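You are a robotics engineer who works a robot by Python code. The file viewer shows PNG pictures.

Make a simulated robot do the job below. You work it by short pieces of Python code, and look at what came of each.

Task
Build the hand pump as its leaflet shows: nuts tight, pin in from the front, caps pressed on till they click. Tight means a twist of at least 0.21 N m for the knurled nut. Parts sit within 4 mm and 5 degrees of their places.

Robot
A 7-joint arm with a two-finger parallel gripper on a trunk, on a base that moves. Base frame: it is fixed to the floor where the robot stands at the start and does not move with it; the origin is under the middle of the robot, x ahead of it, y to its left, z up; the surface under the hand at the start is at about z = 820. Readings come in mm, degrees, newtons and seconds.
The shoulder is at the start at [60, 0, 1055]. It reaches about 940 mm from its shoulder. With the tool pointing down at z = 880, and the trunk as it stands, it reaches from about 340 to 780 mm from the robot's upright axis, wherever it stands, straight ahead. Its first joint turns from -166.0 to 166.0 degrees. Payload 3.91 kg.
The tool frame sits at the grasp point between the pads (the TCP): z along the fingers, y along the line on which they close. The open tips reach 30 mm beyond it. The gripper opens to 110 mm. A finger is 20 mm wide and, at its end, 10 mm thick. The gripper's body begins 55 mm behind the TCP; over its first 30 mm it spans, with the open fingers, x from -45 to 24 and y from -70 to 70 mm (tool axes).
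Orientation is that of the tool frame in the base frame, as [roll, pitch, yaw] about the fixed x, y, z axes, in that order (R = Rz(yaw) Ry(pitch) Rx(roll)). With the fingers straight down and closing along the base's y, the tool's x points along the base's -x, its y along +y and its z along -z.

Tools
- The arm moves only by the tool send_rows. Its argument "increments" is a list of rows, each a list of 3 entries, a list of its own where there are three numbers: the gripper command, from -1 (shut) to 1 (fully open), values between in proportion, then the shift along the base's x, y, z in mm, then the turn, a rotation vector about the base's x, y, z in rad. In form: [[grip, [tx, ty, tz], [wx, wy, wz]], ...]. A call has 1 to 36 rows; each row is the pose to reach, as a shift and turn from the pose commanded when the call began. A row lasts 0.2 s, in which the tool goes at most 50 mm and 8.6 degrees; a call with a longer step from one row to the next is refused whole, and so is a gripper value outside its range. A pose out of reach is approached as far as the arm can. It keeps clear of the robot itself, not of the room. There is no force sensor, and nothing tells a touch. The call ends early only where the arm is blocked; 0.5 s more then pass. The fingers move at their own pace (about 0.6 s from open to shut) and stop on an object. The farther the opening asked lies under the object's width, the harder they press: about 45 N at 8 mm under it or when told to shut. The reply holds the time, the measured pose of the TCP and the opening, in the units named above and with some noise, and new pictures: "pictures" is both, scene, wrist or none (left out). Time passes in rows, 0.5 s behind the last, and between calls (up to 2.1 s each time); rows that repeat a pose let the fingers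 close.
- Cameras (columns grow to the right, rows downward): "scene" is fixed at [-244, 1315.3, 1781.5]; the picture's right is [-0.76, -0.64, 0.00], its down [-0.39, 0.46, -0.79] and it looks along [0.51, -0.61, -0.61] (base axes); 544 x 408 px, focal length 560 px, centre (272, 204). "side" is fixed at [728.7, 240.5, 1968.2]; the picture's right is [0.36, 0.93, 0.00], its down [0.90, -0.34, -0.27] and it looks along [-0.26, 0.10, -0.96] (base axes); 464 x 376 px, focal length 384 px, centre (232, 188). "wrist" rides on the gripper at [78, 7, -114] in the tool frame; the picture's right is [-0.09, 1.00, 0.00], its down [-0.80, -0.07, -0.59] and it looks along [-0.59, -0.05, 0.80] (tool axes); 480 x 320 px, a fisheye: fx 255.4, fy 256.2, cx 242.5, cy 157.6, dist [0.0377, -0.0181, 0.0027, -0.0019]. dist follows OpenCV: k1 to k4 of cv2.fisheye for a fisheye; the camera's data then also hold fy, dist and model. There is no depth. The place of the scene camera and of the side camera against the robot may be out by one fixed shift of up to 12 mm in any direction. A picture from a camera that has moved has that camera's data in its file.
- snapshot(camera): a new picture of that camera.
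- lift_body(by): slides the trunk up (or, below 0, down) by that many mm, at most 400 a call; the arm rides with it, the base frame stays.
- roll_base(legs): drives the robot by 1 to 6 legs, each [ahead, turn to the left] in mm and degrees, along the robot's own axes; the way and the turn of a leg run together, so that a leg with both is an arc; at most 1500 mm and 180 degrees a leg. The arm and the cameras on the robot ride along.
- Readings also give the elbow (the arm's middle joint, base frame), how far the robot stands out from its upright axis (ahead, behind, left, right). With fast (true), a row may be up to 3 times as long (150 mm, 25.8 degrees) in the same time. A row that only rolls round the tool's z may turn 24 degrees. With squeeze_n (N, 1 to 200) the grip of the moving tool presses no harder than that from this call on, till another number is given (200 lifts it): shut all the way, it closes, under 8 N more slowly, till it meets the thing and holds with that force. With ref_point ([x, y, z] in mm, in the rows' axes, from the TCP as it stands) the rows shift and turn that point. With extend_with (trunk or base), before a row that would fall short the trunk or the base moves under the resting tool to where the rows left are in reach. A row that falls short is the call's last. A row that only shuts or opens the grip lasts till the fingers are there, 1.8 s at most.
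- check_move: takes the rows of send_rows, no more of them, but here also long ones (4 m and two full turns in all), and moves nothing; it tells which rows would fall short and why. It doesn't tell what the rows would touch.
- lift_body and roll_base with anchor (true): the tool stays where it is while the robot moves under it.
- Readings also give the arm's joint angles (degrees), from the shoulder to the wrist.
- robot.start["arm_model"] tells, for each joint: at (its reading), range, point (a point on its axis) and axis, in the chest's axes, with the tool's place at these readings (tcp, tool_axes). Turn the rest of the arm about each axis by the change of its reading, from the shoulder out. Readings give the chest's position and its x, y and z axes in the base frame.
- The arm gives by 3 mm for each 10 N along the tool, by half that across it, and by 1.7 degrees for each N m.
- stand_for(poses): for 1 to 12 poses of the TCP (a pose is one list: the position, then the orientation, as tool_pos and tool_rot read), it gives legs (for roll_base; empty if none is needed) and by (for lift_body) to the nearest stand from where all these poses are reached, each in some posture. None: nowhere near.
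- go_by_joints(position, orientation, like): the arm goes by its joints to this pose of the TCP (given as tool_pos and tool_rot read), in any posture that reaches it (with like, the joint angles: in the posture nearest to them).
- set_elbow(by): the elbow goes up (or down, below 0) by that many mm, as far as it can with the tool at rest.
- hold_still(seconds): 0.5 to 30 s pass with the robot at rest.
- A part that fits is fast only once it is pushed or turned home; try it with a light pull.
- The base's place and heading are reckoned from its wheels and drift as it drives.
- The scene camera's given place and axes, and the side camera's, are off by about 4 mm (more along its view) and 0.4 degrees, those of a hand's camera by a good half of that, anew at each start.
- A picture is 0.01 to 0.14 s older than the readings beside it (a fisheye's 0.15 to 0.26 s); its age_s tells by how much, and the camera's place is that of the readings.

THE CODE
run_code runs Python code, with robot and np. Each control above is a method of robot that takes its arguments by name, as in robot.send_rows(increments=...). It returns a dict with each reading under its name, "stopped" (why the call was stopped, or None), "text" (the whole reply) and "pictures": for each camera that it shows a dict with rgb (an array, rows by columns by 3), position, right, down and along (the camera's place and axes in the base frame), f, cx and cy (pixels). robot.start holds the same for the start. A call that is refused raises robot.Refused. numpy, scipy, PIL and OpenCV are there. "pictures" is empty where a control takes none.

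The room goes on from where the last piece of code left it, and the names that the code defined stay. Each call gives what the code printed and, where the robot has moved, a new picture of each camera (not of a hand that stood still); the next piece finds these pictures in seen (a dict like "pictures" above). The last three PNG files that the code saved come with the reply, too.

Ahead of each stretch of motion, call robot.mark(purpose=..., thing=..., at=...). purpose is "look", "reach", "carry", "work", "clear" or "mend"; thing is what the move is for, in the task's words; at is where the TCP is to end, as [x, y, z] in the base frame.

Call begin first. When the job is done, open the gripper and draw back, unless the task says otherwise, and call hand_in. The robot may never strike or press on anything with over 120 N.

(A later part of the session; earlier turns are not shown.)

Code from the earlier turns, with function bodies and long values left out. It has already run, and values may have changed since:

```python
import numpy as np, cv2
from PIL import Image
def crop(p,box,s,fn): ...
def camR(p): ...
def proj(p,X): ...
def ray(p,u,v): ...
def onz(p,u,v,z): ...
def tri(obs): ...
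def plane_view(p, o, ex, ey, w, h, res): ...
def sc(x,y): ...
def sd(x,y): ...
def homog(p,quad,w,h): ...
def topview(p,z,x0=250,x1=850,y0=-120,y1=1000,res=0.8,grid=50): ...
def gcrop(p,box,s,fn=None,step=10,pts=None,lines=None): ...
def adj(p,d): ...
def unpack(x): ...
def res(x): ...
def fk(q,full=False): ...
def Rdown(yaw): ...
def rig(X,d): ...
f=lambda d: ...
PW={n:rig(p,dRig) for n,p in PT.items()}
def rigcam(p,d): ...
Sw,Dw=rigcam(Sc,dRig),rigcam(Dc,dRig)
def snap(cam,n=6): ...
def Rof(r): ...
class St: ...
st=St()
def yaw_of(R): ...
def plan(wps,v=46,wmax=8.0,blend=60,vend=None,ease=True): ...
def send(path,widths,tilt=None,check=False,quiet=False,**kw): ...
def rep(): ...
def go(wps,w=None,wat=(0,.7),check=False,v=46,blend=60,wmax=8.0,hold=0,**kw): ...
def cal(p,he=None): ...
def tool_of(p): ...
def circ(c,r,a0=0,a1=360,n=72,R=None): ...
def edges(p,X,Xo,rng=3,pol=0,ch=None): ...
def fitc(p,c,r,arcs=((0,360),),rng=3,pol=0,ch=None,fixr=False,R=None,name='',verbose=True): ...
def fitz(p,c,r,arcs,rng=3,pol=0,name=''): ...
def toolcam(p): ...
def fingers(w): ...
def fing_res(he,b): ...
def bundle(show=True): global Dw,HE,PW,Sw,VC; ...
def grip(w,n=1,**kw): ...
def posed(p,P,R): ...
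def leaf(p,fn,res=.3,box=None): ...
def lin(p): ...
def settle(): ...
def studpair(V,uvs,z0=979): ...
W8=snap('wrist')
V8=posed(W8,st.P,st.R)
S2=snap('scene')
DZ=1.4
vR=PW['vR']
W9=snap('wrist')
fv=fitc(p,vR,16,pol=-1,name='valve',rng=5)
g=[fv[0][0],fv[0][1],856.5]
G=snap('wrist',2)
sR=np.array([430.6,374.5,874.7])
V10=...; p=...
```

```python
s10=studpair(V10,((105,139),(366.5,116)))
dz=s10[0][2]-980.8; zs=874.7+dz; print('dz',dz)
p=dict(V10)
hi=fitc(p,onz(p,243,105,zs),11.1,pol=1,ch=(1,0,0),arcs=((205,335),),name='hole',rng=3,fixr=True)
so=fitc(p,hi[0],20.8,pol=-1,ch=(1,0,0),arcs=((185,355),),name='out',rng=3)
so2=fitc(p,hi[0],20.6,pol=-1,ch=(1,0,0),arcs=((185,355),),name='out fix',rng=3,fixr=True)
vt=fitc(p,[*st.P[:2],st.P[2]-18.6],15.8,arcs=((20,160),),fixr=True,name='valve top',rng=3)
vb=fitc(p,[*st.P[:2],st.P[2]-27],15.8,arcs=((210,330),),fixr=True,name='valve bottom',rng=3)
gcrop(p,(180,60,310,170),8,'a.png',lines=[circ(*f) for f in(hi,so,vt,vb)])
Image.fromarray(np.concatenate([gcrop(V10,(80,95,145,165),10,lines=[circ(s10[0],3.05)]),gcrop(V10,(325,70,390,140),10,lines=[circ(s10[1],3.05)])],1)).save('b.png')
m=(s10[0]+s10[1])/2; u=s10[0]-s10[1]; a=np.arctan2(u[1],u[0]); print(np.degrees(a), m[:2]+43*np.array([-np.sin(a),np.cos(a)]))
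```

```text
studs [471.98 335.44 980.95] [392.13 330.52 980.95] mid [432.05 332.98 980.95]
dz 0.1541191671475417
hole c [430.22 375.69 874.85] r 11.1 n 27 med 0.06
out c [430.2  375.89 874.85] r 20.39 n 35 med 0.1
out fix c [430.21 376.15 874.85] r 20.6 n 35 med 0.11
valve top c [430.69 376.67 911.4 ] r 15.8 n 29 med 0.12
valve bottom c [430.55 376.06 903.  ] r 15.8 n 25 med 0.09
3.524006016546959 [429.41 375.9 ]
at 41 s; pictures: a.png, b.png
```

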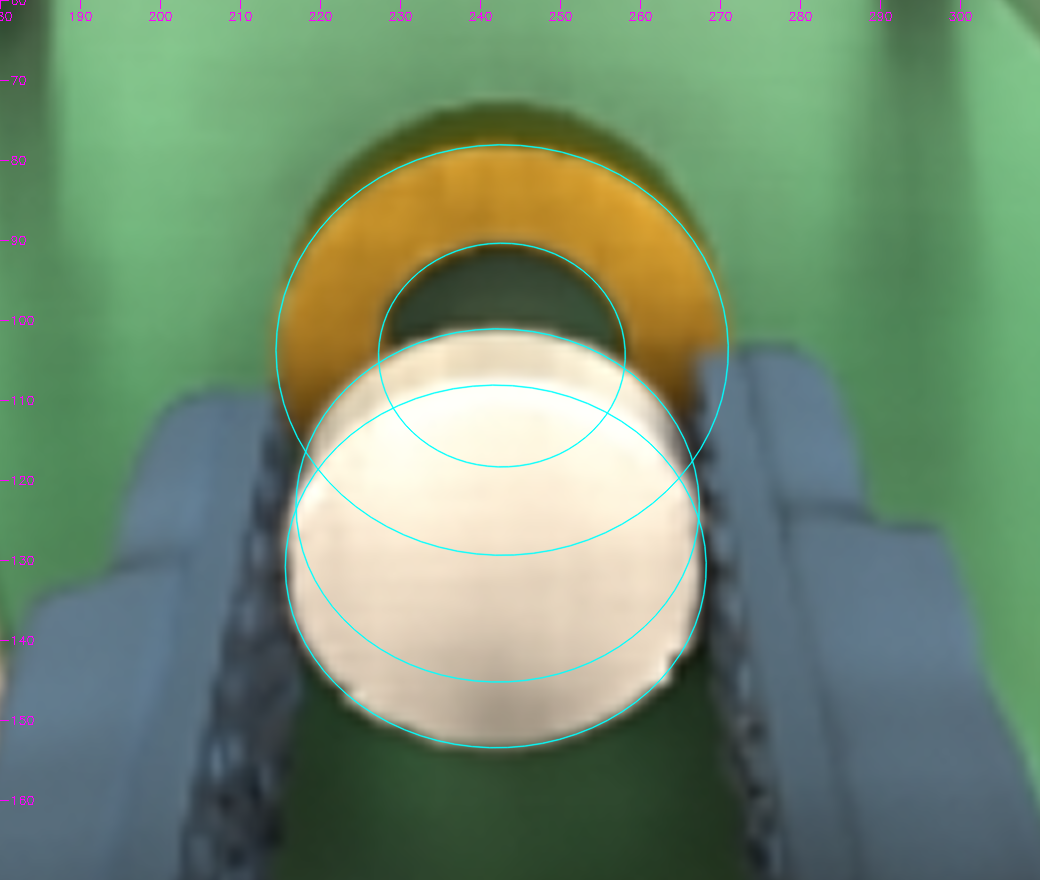

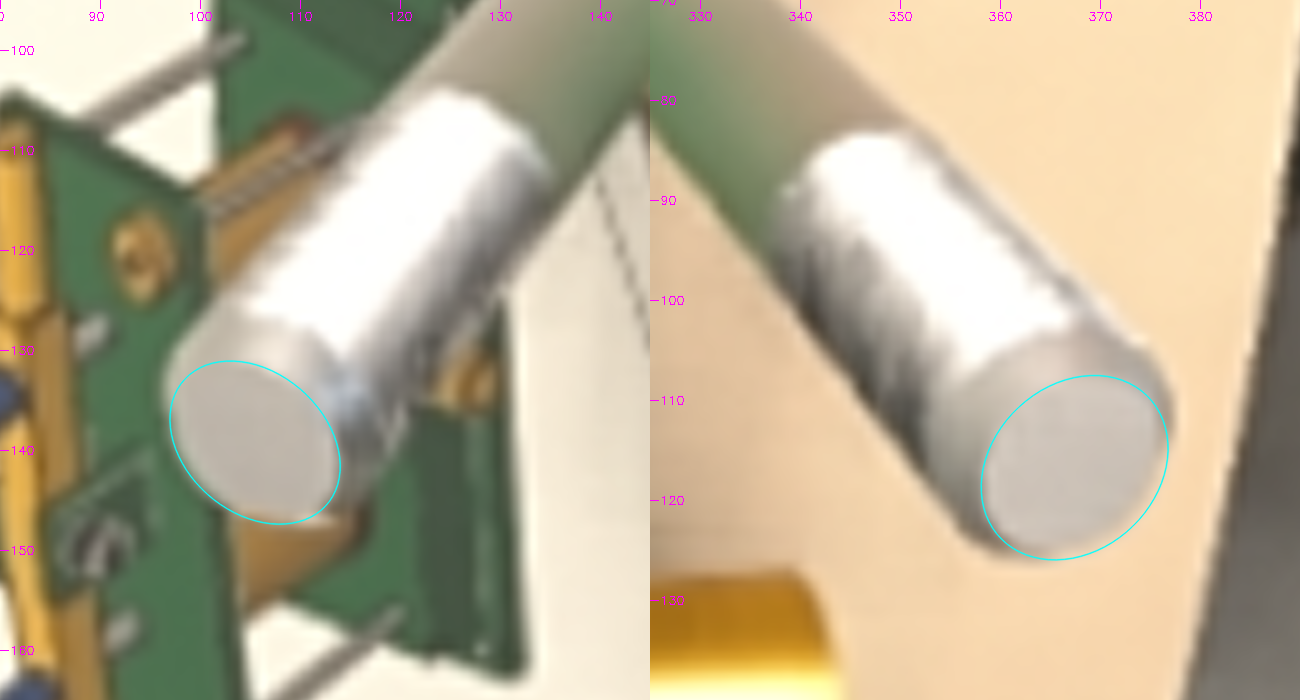

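```python
PW['seatR']=np.array([430.2,375.8,874.7])
tg=st.P[:2]+[-0.4,-0.5]
robot.mark(purpose='carry',thing='second white valve',at=[float(tg[0]),float(tg[1]),905.5])
go([([*tg,918],273),([*tg,905.5],273)],v=9,blend=3,hold=2)
W11=snap('wrist'); p=V11=posed(W11,st.P,st.R); print(tool_of(W11)[0])
def studs_auto(V,side,z=980.8):
    pr={'L':[[382.3,525.6,z],[462.1,530,z]],'R':[[472,335.4,z],[392.1,330.5,z]]}[side]
    uvs=[proj(V,fitc(V,c,3.05,rng=7,fixr=True,verbose=False)[0]) for c in pr]
    return studpair(V,uvs,z)
s11=studs_auto(V11,'R'); zs=874.7+s11[0][2]-980.8
so=fitc(p,[430.2,375.8,zs],20.4,pol=-1,ch=(1,0,0),arcs=((215,325),),name='out',rng=3,fixr=True)
vb=fitc(p,[*st.P[:2],st.P[2]-27],15.8,arcs=((210,330),),fixr=True,name='valve bottom',rng=3)
gcrop(p,(0,0,480,220),3,'a.png',step=20,lines=[circ(*so),circ(*vb),circ(s11[0],3.05),circ(s11[1],3.05)]);
```

```text
t 42.7 tcp [429.2, 371.8, 906.6] err [-1.  -2.2  1.1] roterr [ 0.1 -0.1 -0.3] yaw 273.0 w 31.0 q [-10.2, 16.1, -18.8, 139.2, 11.9, 26.1, -110.9] chest z 1055.0
[431.45 371.47 905.84]
studs [472.23 335.05 980.22] [392.36 330.33 980.22] mid [432.29 332.69 980.22]
out c [430.52 375.91 874.12] r 20.4 n 23 med 0.05
valve bottom c [430.17 375.71 878.5 ] r 15.8 n 24 med 0.07
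at 43 s; pictures: scene, wrist, side, a.png
```

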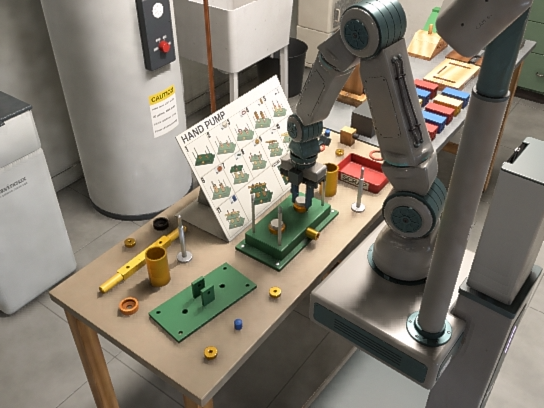

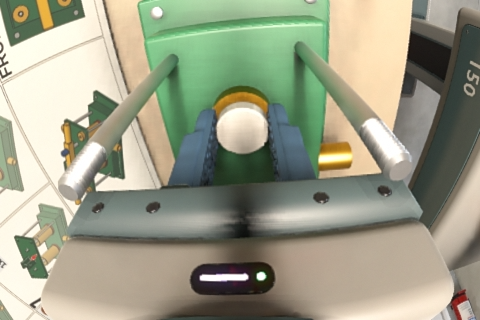

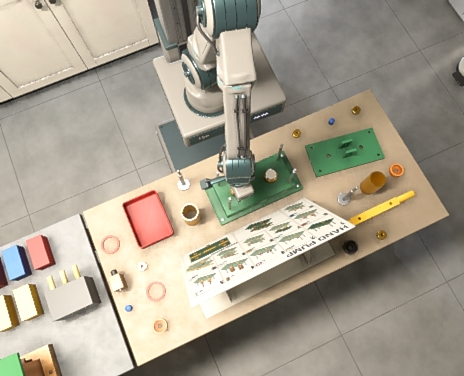

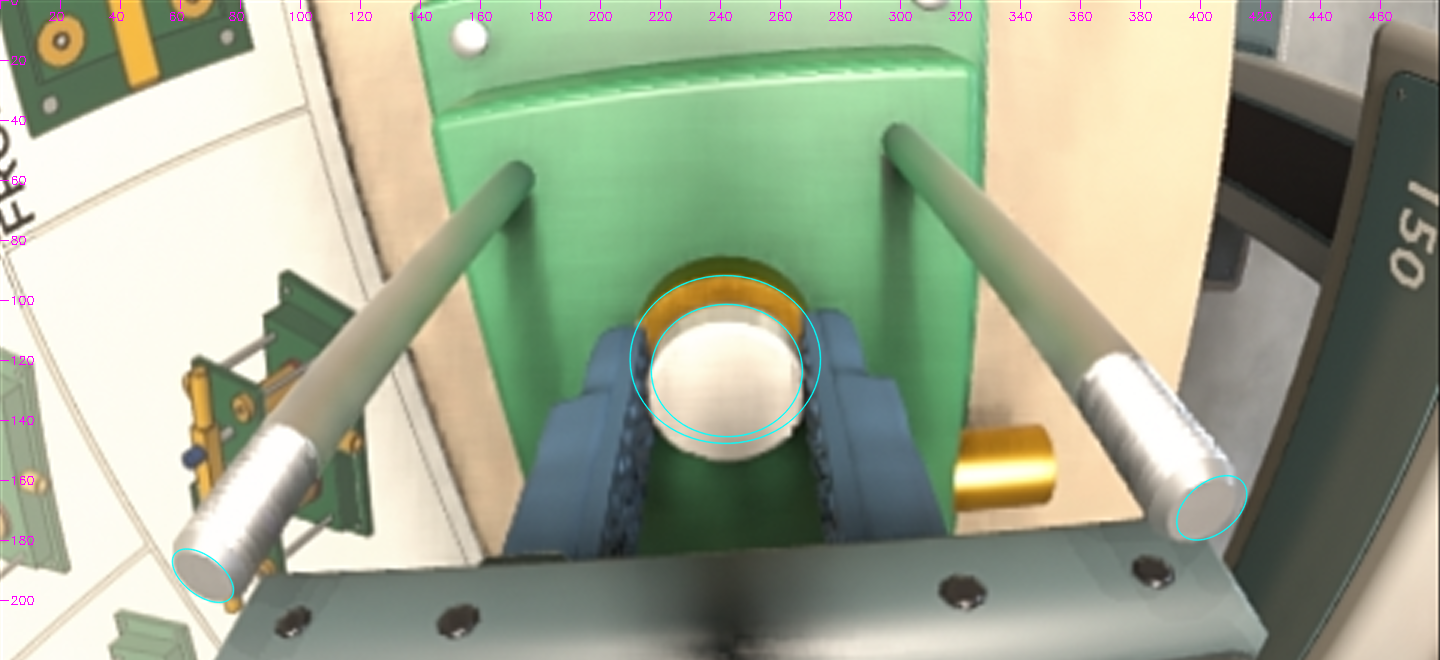

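```python
robot.mark(purpose='clear',thing='second white valve',at=[float(a) for a in st.P])
grip(44)
W12=snap('wrist',3); p=posed(W12,st.P,st.R)
so=fitc(p,[430.2,375.8,874.7],20.4,pol=-1,ch=(1,0,0),arcs=((215,325),),name='seat',rng=3,fixr=True)
vb=fitc(p,[430.2,375.8,874.7],15.8,arcs=((220,320),),fixr=True,name='valve bottom',rng=3,pol=-1,ch=(0,.2,1))
gcrop(p,(180,60,310,170),6,'b.png',lines=[circ(*so),circ(*vb)])
r1=PW['ring1']
robot.mark(purpose='reach',thing='red ring',at=[float(r1[0]),float(r1[1]),895])
go([([*st.P[:2],1040],273),([432,170,1040],273),([r1[0],r1[1],965],273),([r1[0],r1[1],895],273)],w=72,blend=[25,80,50],hold=2,wat=(.35,1))
W13=snap('wrist'); p=V13=posed(W13,st.P,st.R)
gcrop(p,(0,0,480,200),3,'a.png',pts=list(PW.values()),step=20);
gcrop(p,(180,40,310,150),9,'c.png');
```

```text
t 43.3 tcp [429.9, 372.1, 905.3] err [-0.3 -1.9 -0.2] roterr [ 0.1 -0.1 -0.3] yaw 273.0 w 44.2 q [-10.2, 16.2, -18.7, 139.3, 12.0, 25.8, -111.0] chest z 1054.9
seat c [430.8  375.85 874.7 ] r 20.4 n 23 med 0.09
valve bottom c [430.71 375.18 874.7 ] r 15.8 n 21 med 0.06
t 46.8 tcp [434.8, -38.9, 895.8] err [ 0.2 -2.4  0.8] roterr [ 0.5  0.1 -0.2] yaw 273.0 w 71.9 q [40.9, 42.4, -19.7, 93.5, 18.1, 47.7, -160.5] chest z 1055.1
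at 47 s; pictures: scene, wrist, side, b.png, a.png, c.png
```

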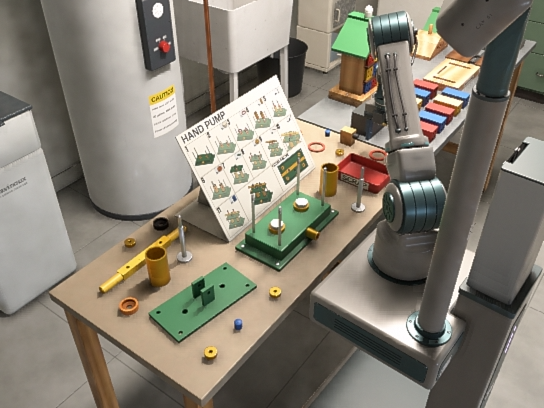

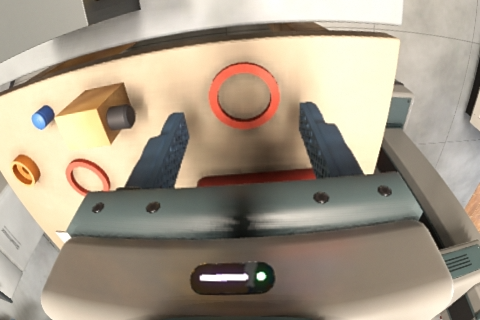

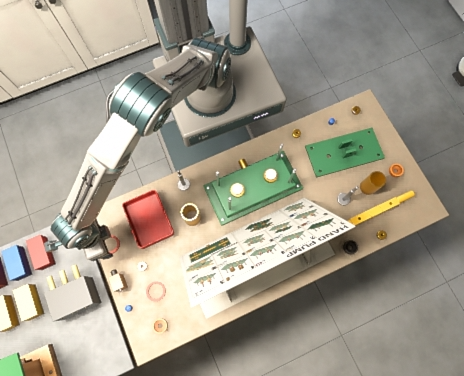

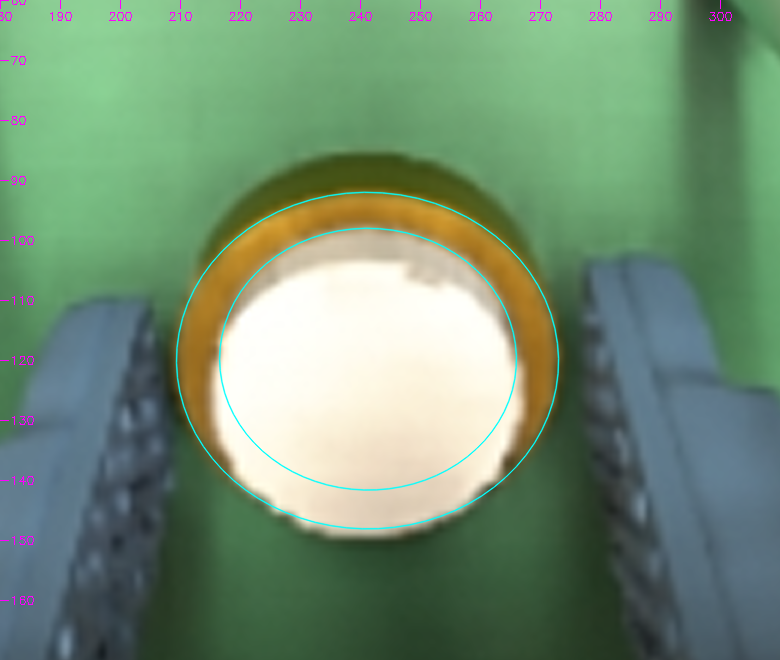

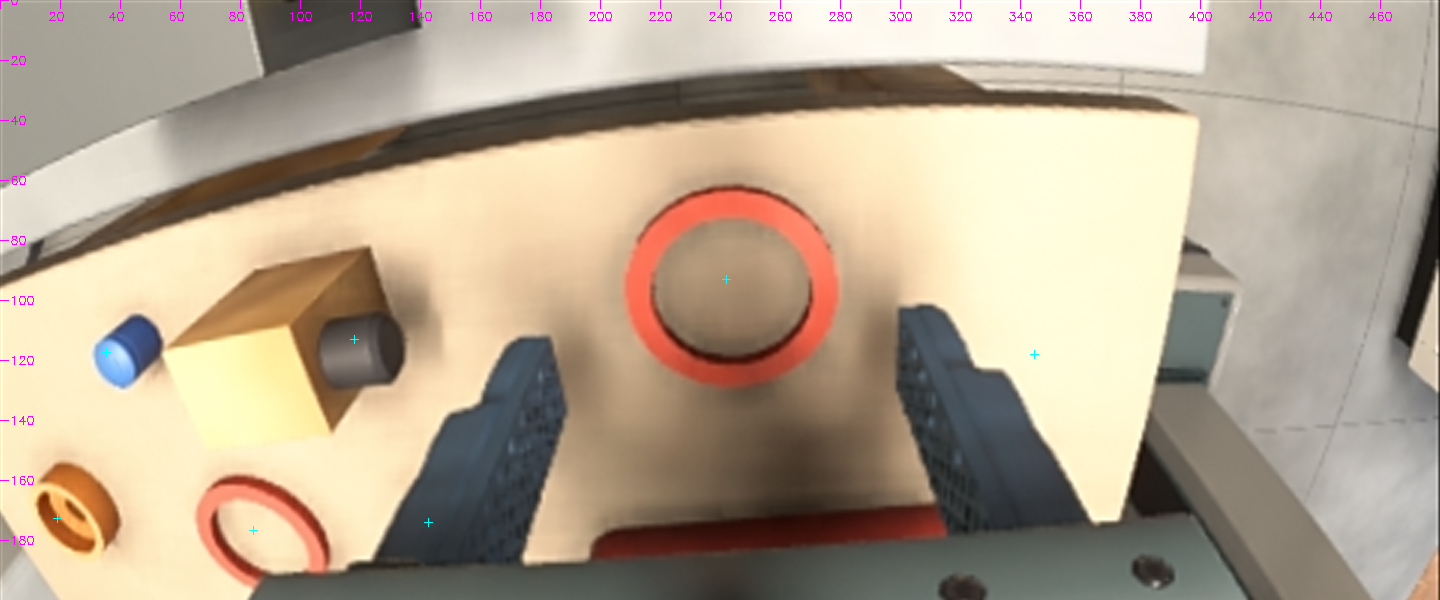

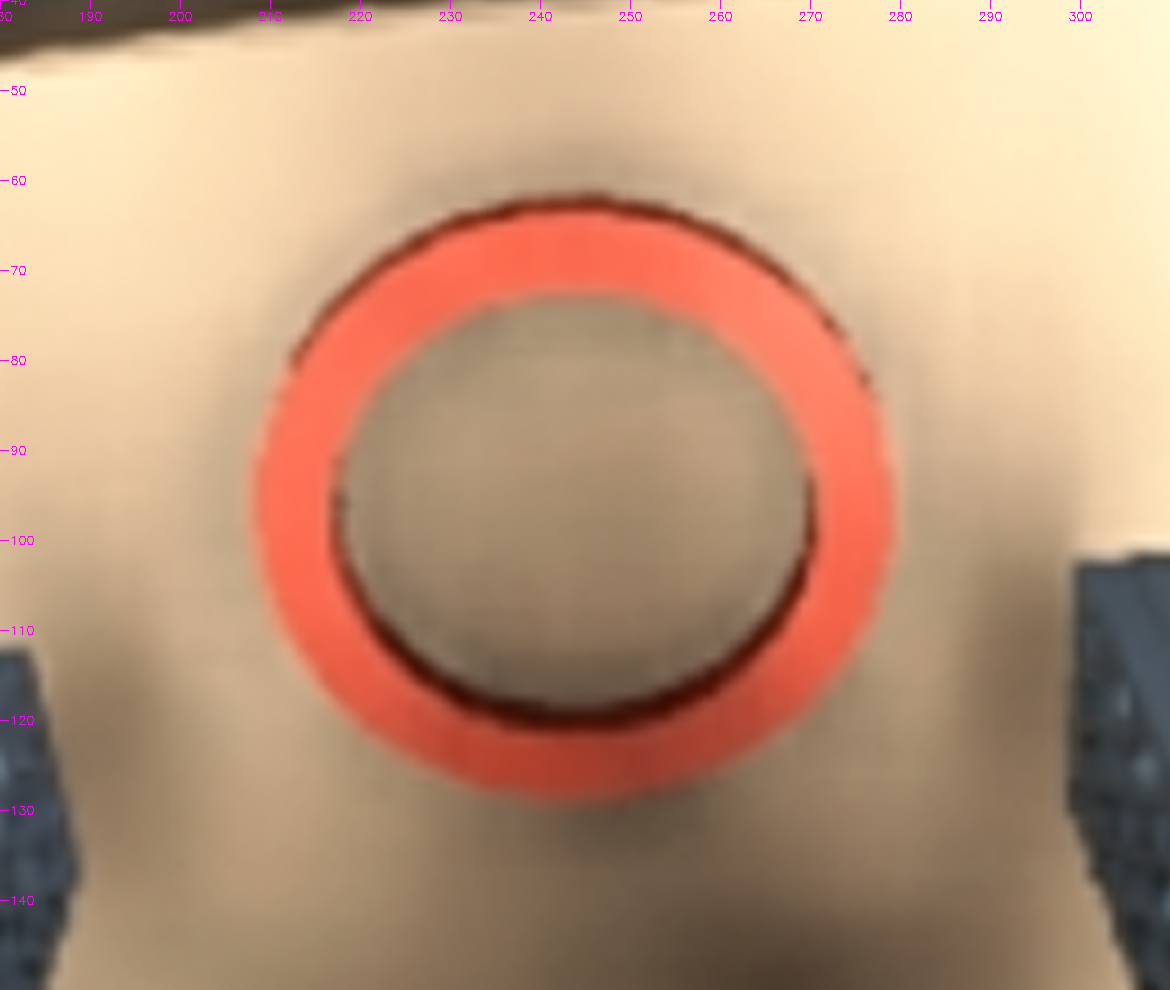

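```python
p=V13
ri=fitc(p,onz(p,243.5,97,825),21.5,ch=(1,-1,-1),pol=1,name='ring in'); ro=fitc(p,ri[0],28,ch=(1,-1,-1),pol=-1,name='ring out')
fitz(p,[*ri[0][:2],820.5],ri[1],((50,130),),rng=1.5,pol=-1,name='inner bottom')
r2=fitc(p,onz(p,87,177,825),21.5,ch=(1,-1,-1),pol=1,name='ring2 in',arcs=((150,390),))
g=[ri[0][0],ri[0][1],850.5]
robot.mark(purpose='reach',thing='red ring',at=[float(a) for a in g])
go([([g[0],g[1],875],None),(g,273)],w=68,v=18,blend=10,hold=2)
W14=snap('wrist'); p=V14=posed(W14,st.P,st.R)
ri2=fitc(p,ri[0],21.5,ch=(1,-1,-1),pol=1,name='ring in',rng=4); ro2=fitc(p,ri2[0],28,ch=(1,-1,-1),pol=-1,name='ring out')
gcrop(p,(160,60,330,190),7,'a.png',lines=[circ(*ri2),circ(*ro2)]);
```

```text
ring in c [433.45 -35.46 825.  ] r 19.77 n 73 med 0.26
ring out c [433.35 -34.84 825.  ] r 27.88 n 73 med 0.25
numpy/_core/fromnumeric.py:3860: RuntimeWarning: Mean of empty slice.
  return _methods._mean(a, axis=axis, dtype=dtype,
numpy/_core/_methods.py:144: RuntimeWarning: invalid value encountered in scalar divide
  ret = ret.dtype.type(ret / rcount)
inner bottom z 820.5 0 nan
ring2 in c [603.64  45.88 825.  ] r 21.05 n 40 med 0.19
t 48.5 tcp [430.2, -36.4, 850.6] err [-3.3 -0.9  0.1] roterr [ 0.1 -0.1 -0.2] yaw 273.0 w 68.9 q [45.4, 45.5, -13.3, 94.9, 14.7, 41.4, -158.2] chest z 1053.5
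ring in c [435.42 -36.15 825.  ] r 19.4 n 60 med 0.35
ring out c [435.04 -35.15 825.  ] r 28.12 n 68 med 0.52
at 48 s; pictures: scene, wrist, side, a.png
```

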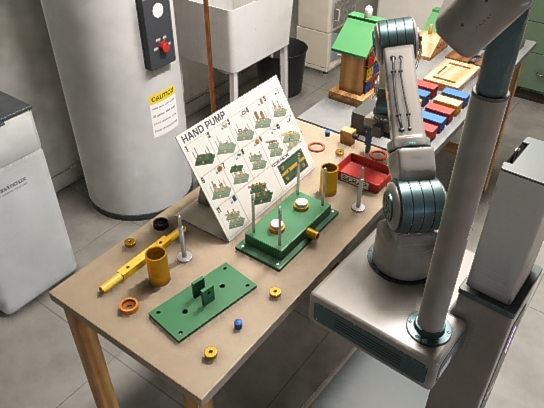

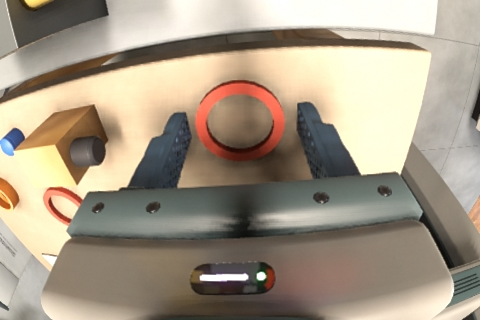

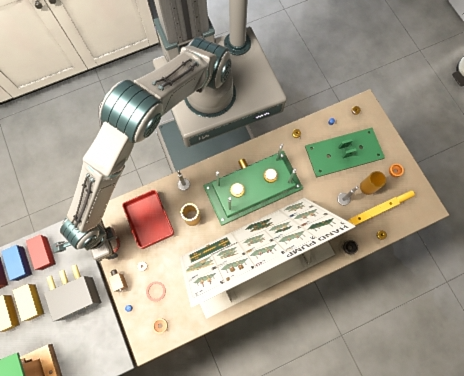

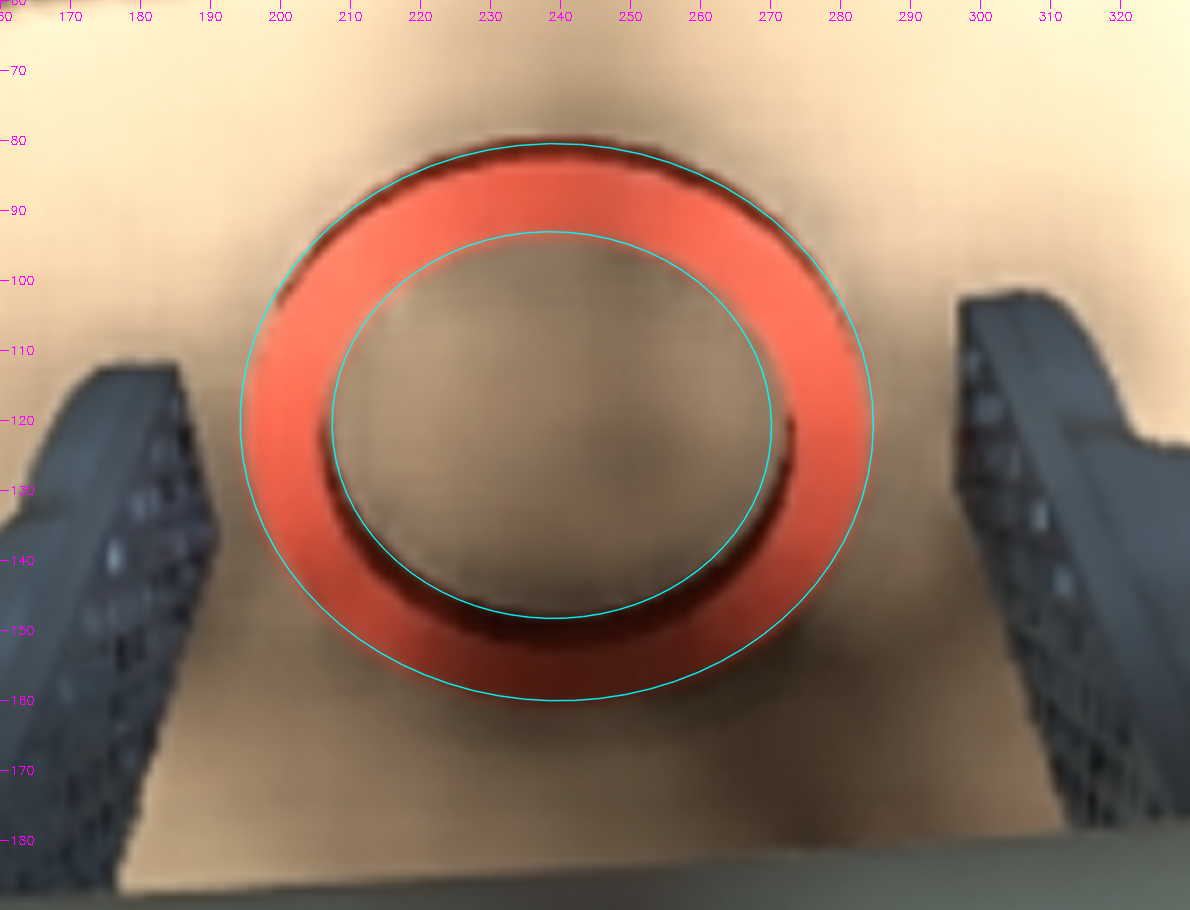

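```python
def ringfit(p,c,rng=3,verbose=False,arcs=((0,360),)):
    a=fitc(p,c,21.2,ch=(1,-.25,-.25),pol=1,rng=rng,verbose=False,arcs=arcs); b=fitc(p,a[0],27.2,ch=(1,-.25,-.25),pol=-1,rng=2.5,verbose=False,arcs=arcs)
    if verbose: print('ring in',a[0].round(2),round(a[1],2),'out',b[0].round(2),round(b[1],2))
    return a,b
for z in (821,823,825,827):
    print(z); A=ringfit(V13,onz(V13,243.5,97,z),verbose=True); B=ringfit(V14,onz(V14,239.5,123,z),verbose=True)
A=ringfit(V13,onz(V13,243.5,97,825)); B=ringfit(V14,onz(V14,239.5,123,825))
bz=fitz(V14,[*B[0][0][:2],820],B[0][1],((50,130),),rng=2,pol=-1,name='inner bottom')
bz2=fitz(V14,[*B[1][0][:2],820],B[1][1],((230,310),),rng=2,pol=1,name='outer bottom')
gcrop(V14,(160,60,330,190),7,'a.png',lines=[circ(*B[0]),circ(*B[1]),circ(*bz),circ(*bz2)])
gcrop(V13,(0,70,150,200),8,'b.png',pts=list(PW.values()));gcrop(V14,(0,90,130,230),8,'c.png',pts=list(PW.values()));
```

```text
821
ring in [433.5  -32.33 821.  ] 21.19 out [433.58 -32.24 821.  ] 28.18
ring in [435.15 -31.93 821.  ] 21.55 out [435.21 -31.92 821.  ] 28.6
823
ring in [433.48 -33.19 823.  ] 20.97 out [433.56 -33.11 823.  ] 27.88
ring in [435.08 -33.06 823.  ] 21.25 out [435.14 -33.04 823.  ] 28.19
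825
ring in [433.45 -34.05 825.  ] 20.74 out [433.53 -33.97 825.  ] 27.58
ring in [435.02 -34.18 825.  ] 20.94 out [435.07 -34.17 825.  ] 27.79
827
ring in [433.43 -34.92 827.  ] 20.51 out [433.51 -34.84 827.  ] 27.28
ring in [434.95 -35.31 827.  ] 20.64 out [435.   -35.29 827.  ] 27.39
inner bottom z 819.46 20 0.09
outer bottom z 819.62 20 0.11
at 48 s; pictures: a.png, b.png, c.png
```

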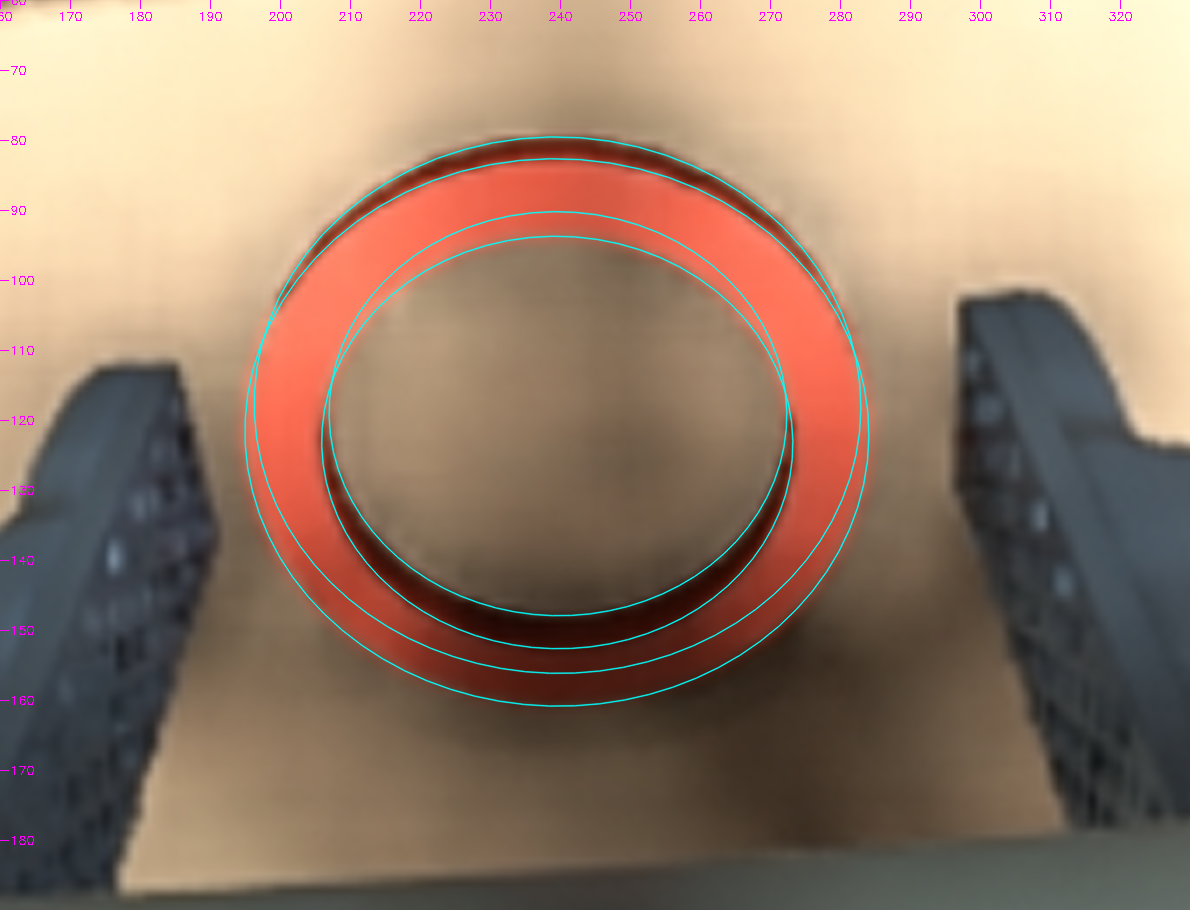

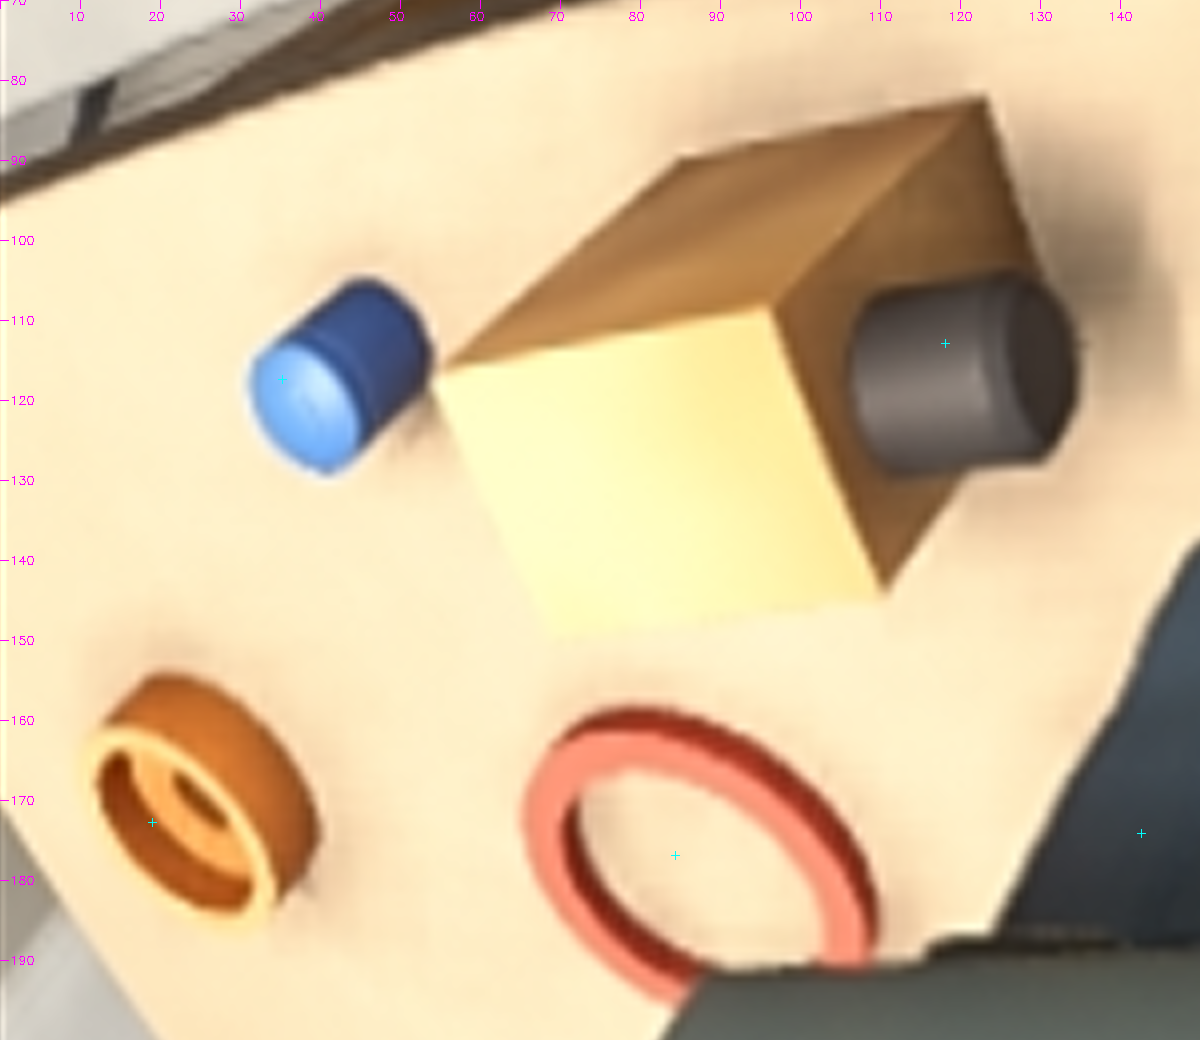

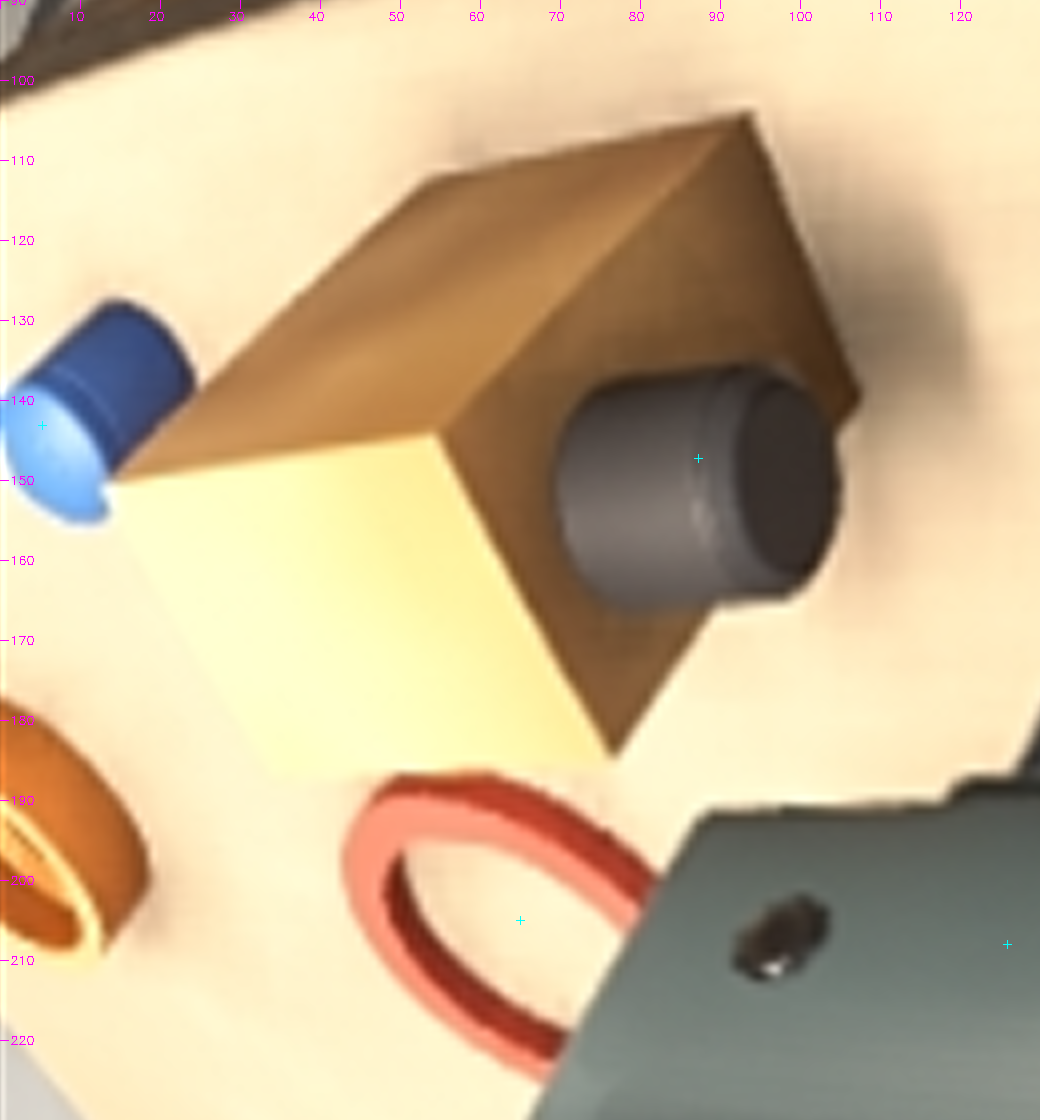

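```python
go([([st.P[0]+1.5,st.P[1]+1.2,848.5],273)],hold=2)
W15=snap('wrist'); V15=posed(W15,st.P,st.R)
for z in (823,825): B2=ringfit(V15,onz(V15,241.5,123,z),verbose=True)
gcrop(V15,(160,60,330,190),7,'a.png');
```

```text
t 49.4 tcp [434.2, -35.4, 850.1] err [-0.8 -1.1  1.6] roterr [-0.1 -0.  -0.1] yaw 273.0 w 69.0 q [44.9, 45.6, -13.4, 94.9, 14.5, 41.2, -157.7] chest z 1053.6
ring in [433.91 -34.53 823.  ] 21.0 out [433.93 -34.48 823.  ] 27.86
ring in [433.88 -35.63 825.  ] 20.69 out [433.9  -35.58 825.  ] 27.46
at 49 s; pictures: scene, wrist, side, a.png
```

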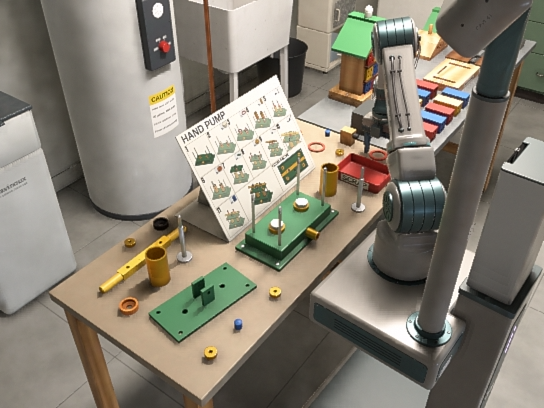

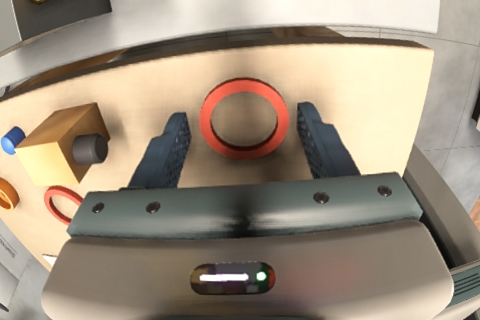

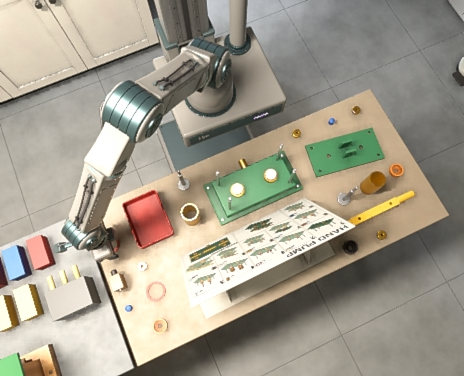

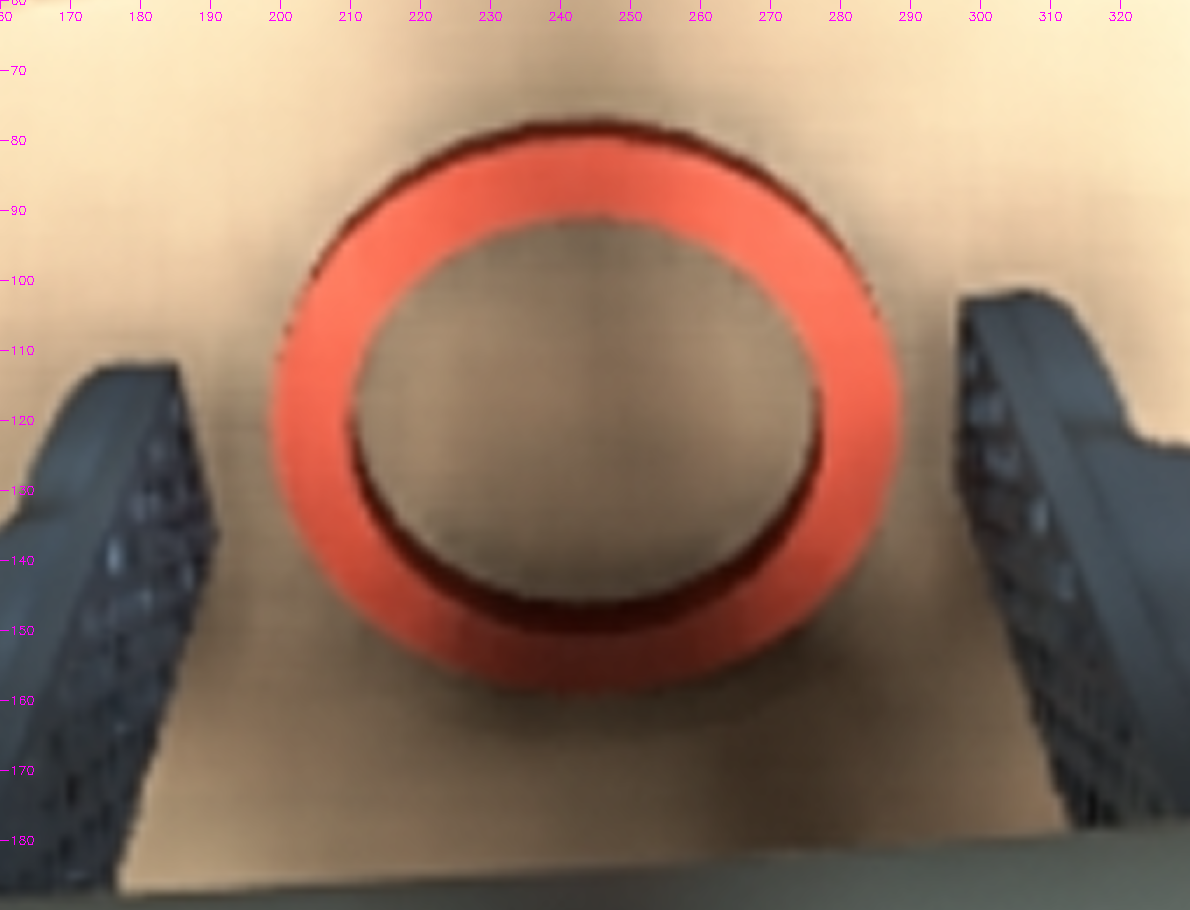

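```python
robot.mark(purpose='reach',thing='red ring',at=[float(st.P[0]-.6),float(st.P[1]),850.4])
go([([st.P[0]-.6,st.P[1],850.4],273)],w=62)
grip(0,squeeze_n=10)
G=snap('wrist',3); Vg=posed(G,st.P,st.R); B=ringfit(Vg,onz(Vg,241.5,121,825.5),verbose=True); print(st.P); crop(G,(160,60,330,190),5,'b.png')
sR=PW['seatR']
if 52<st.last['gripper_width']<58:
    robot.mark(purpose='carry',thing='red ring',at=[430.2,375.8,925])
    go([([*st.P[:2],965],273),([432,170,1040],273),([*sR[:2],1040],273),([*sR[:2],925],273)],blend=[50,80,25],hold=2)
    W16=snap('wrist'); p=V16=posed(W16,st.P,st.R)
    s16=studs_auto(p,'R'); B=ringfit(p,[*st.P[:2],st.P[2]-25],verbose=True,rng=4)
    gcrop(p,(160,60,330,190),7,'a.png',lines=[circ(*B[0]),circ(*B[1])]);
```

```text
t 50.1 tcp [433.7, -35.9, 850.1] err [-0.7 -1.6 -0.3] roterr [ 0.2  0.1 -0.1] yaw 273.0 w 62.7 q [45.1, 45.6, -13.3, 94.8, 14.5, 41.5, -157.8] chest z 1053.5
t 50.8 tcp [434.0, -36.6, 849.6] err [-0.4 -2.3 -0.8] roterr [ 0.2  0.1 -0.1] yaw 273.0 w 55.3 q [45.1, 45.6, -13.3, 94.8, 14.5, 41.5, -157.9] chest z 1053.5
ring in [434.04 -34.25 825.5 ] 20.88 out [434.11 -34.22 825.5 ] 27.74
[434.35 -34.26 850.4 ]
t 54.5 tcp [427.9, 374.2, 922.2] err [-2.3 -1.6 -2.8] roterr [ 0.2  0.1 -0.1] yaw 273.0 w 55.3 q [8.2, 12.4, 1.6, 138.9, -0.3, 28.8, -98.7] chest z 1053.6
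studs [472.19 334.91 981.32] [392.35 329.86 981.32] mid [432.27 332.39 981.32]
ring in [430.18 375.93 900.  ] 20.89 out [430.19 375.9  900.  ] 27.85
at 55 s; pictures: scene, wrist, side, b.png, a.png
```

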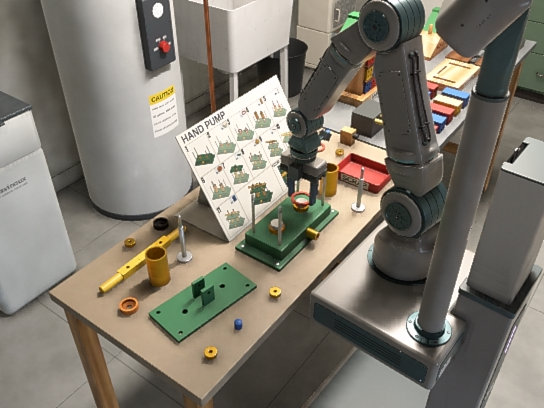

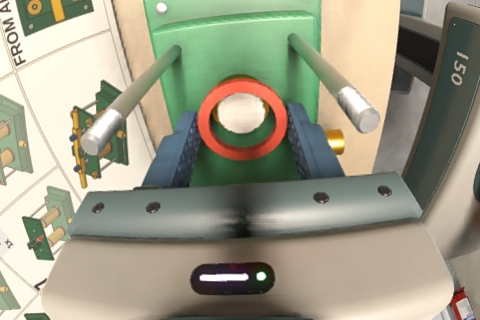

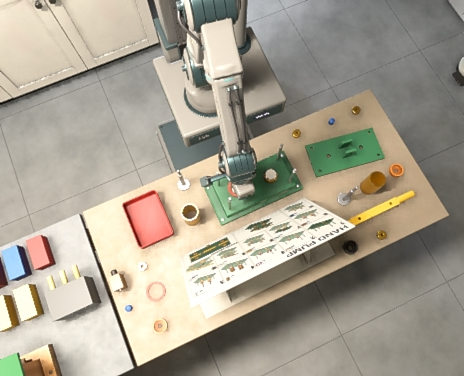

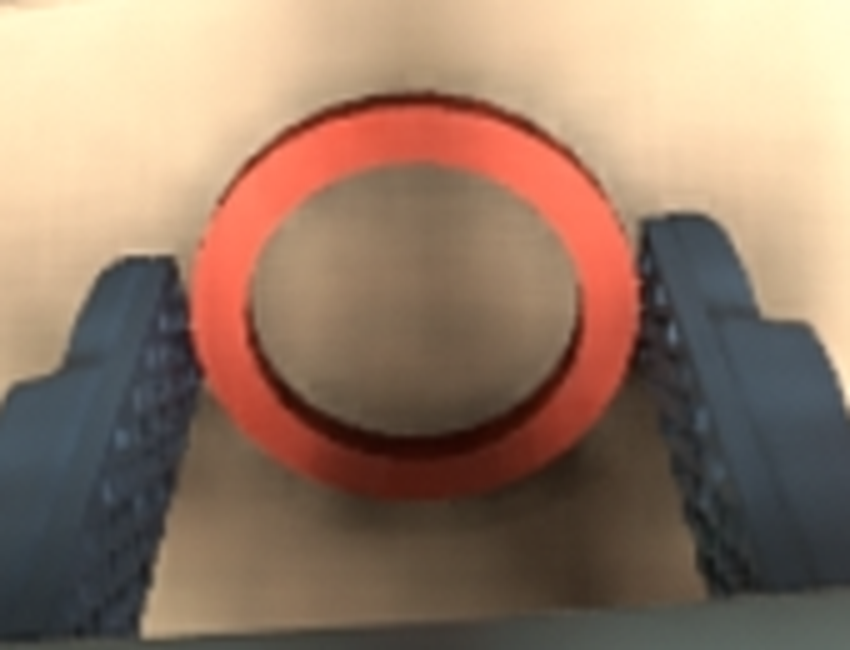

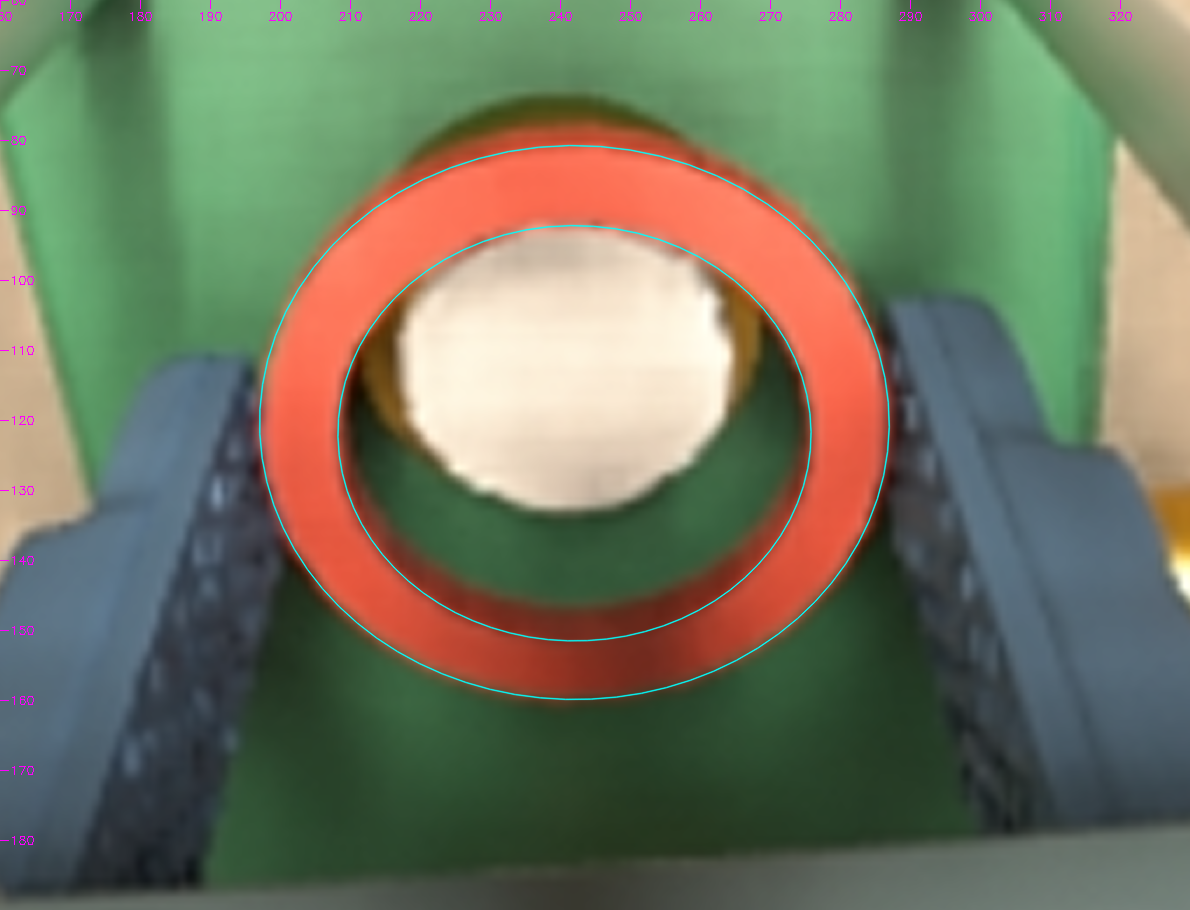

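```python
for V,s_ in ((V10,s10),(V11,s11)):
    dz=s_[0][2]-980.8
    t_=fitc(V,[430.3,375.8,874.7+dz],20.4,pol=-1,ch=(1,0,0),arcs=((215,325),),name='top',fixr=True)
    b_=fitc(V,[430.3,375.8,864.7+dz],20.5,pol=1,arcs=((225,315),),name=' bottom',fixr=True,rng=2.5)
dz=s16[0][2]-980.8
b_=fitc(V16,[431,375.5,864.7+dz],20.5,pol=1,arcs=((230,305),),name='now bottom',fixr=True,rng=2.5)
t_=fitc(V16,[431,375.5,874.7+dz],20.4,pol=-1,ch=(1,0,0),arcs=((-5,30),(160,200)),name='now sides',fixr=True,rng=2.5)
v_=fitc(V16,[431,375.5,883+dz],15.6,pol=-1,arcs=((-10,190),),name='valve',fixr=True,rng=2.5)
B=ringfit(V16,[*st.P[:2],st.P[2]-25.6],verbose=True)
gcrop(V16,(160,60,330,190),7,'a.png',lines=[circ(*b_),circ(*t_),circ(*v_)]);
```

```text
top c [430.17 375.88 874.85] r 20.4 n 23 med 0.08
 bottom c [430.25 375.6  864.85] r 20.5 n 19 med 0.12
top c [430.52 375.91 874.12] r 20.4 n 23 med 0.05
 bottom c [430.5  375.57 864.12] r 20.5 n 19 med 0.07
now bottom c [431.9  375.4  865.22] r 20.5 n 16 med 0.07
now sides c [432.07 376.36 875.22] r 20.4 n 9 med 0.06
valve c [431.19 376.85 883.52] r 15.6 n 41 med 0.21
ring in [430.2  376.26 899.4 ] 20.98 out [430.21 376.23 899.4 ] 27.97
at 55 s; pictures: a.png
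```

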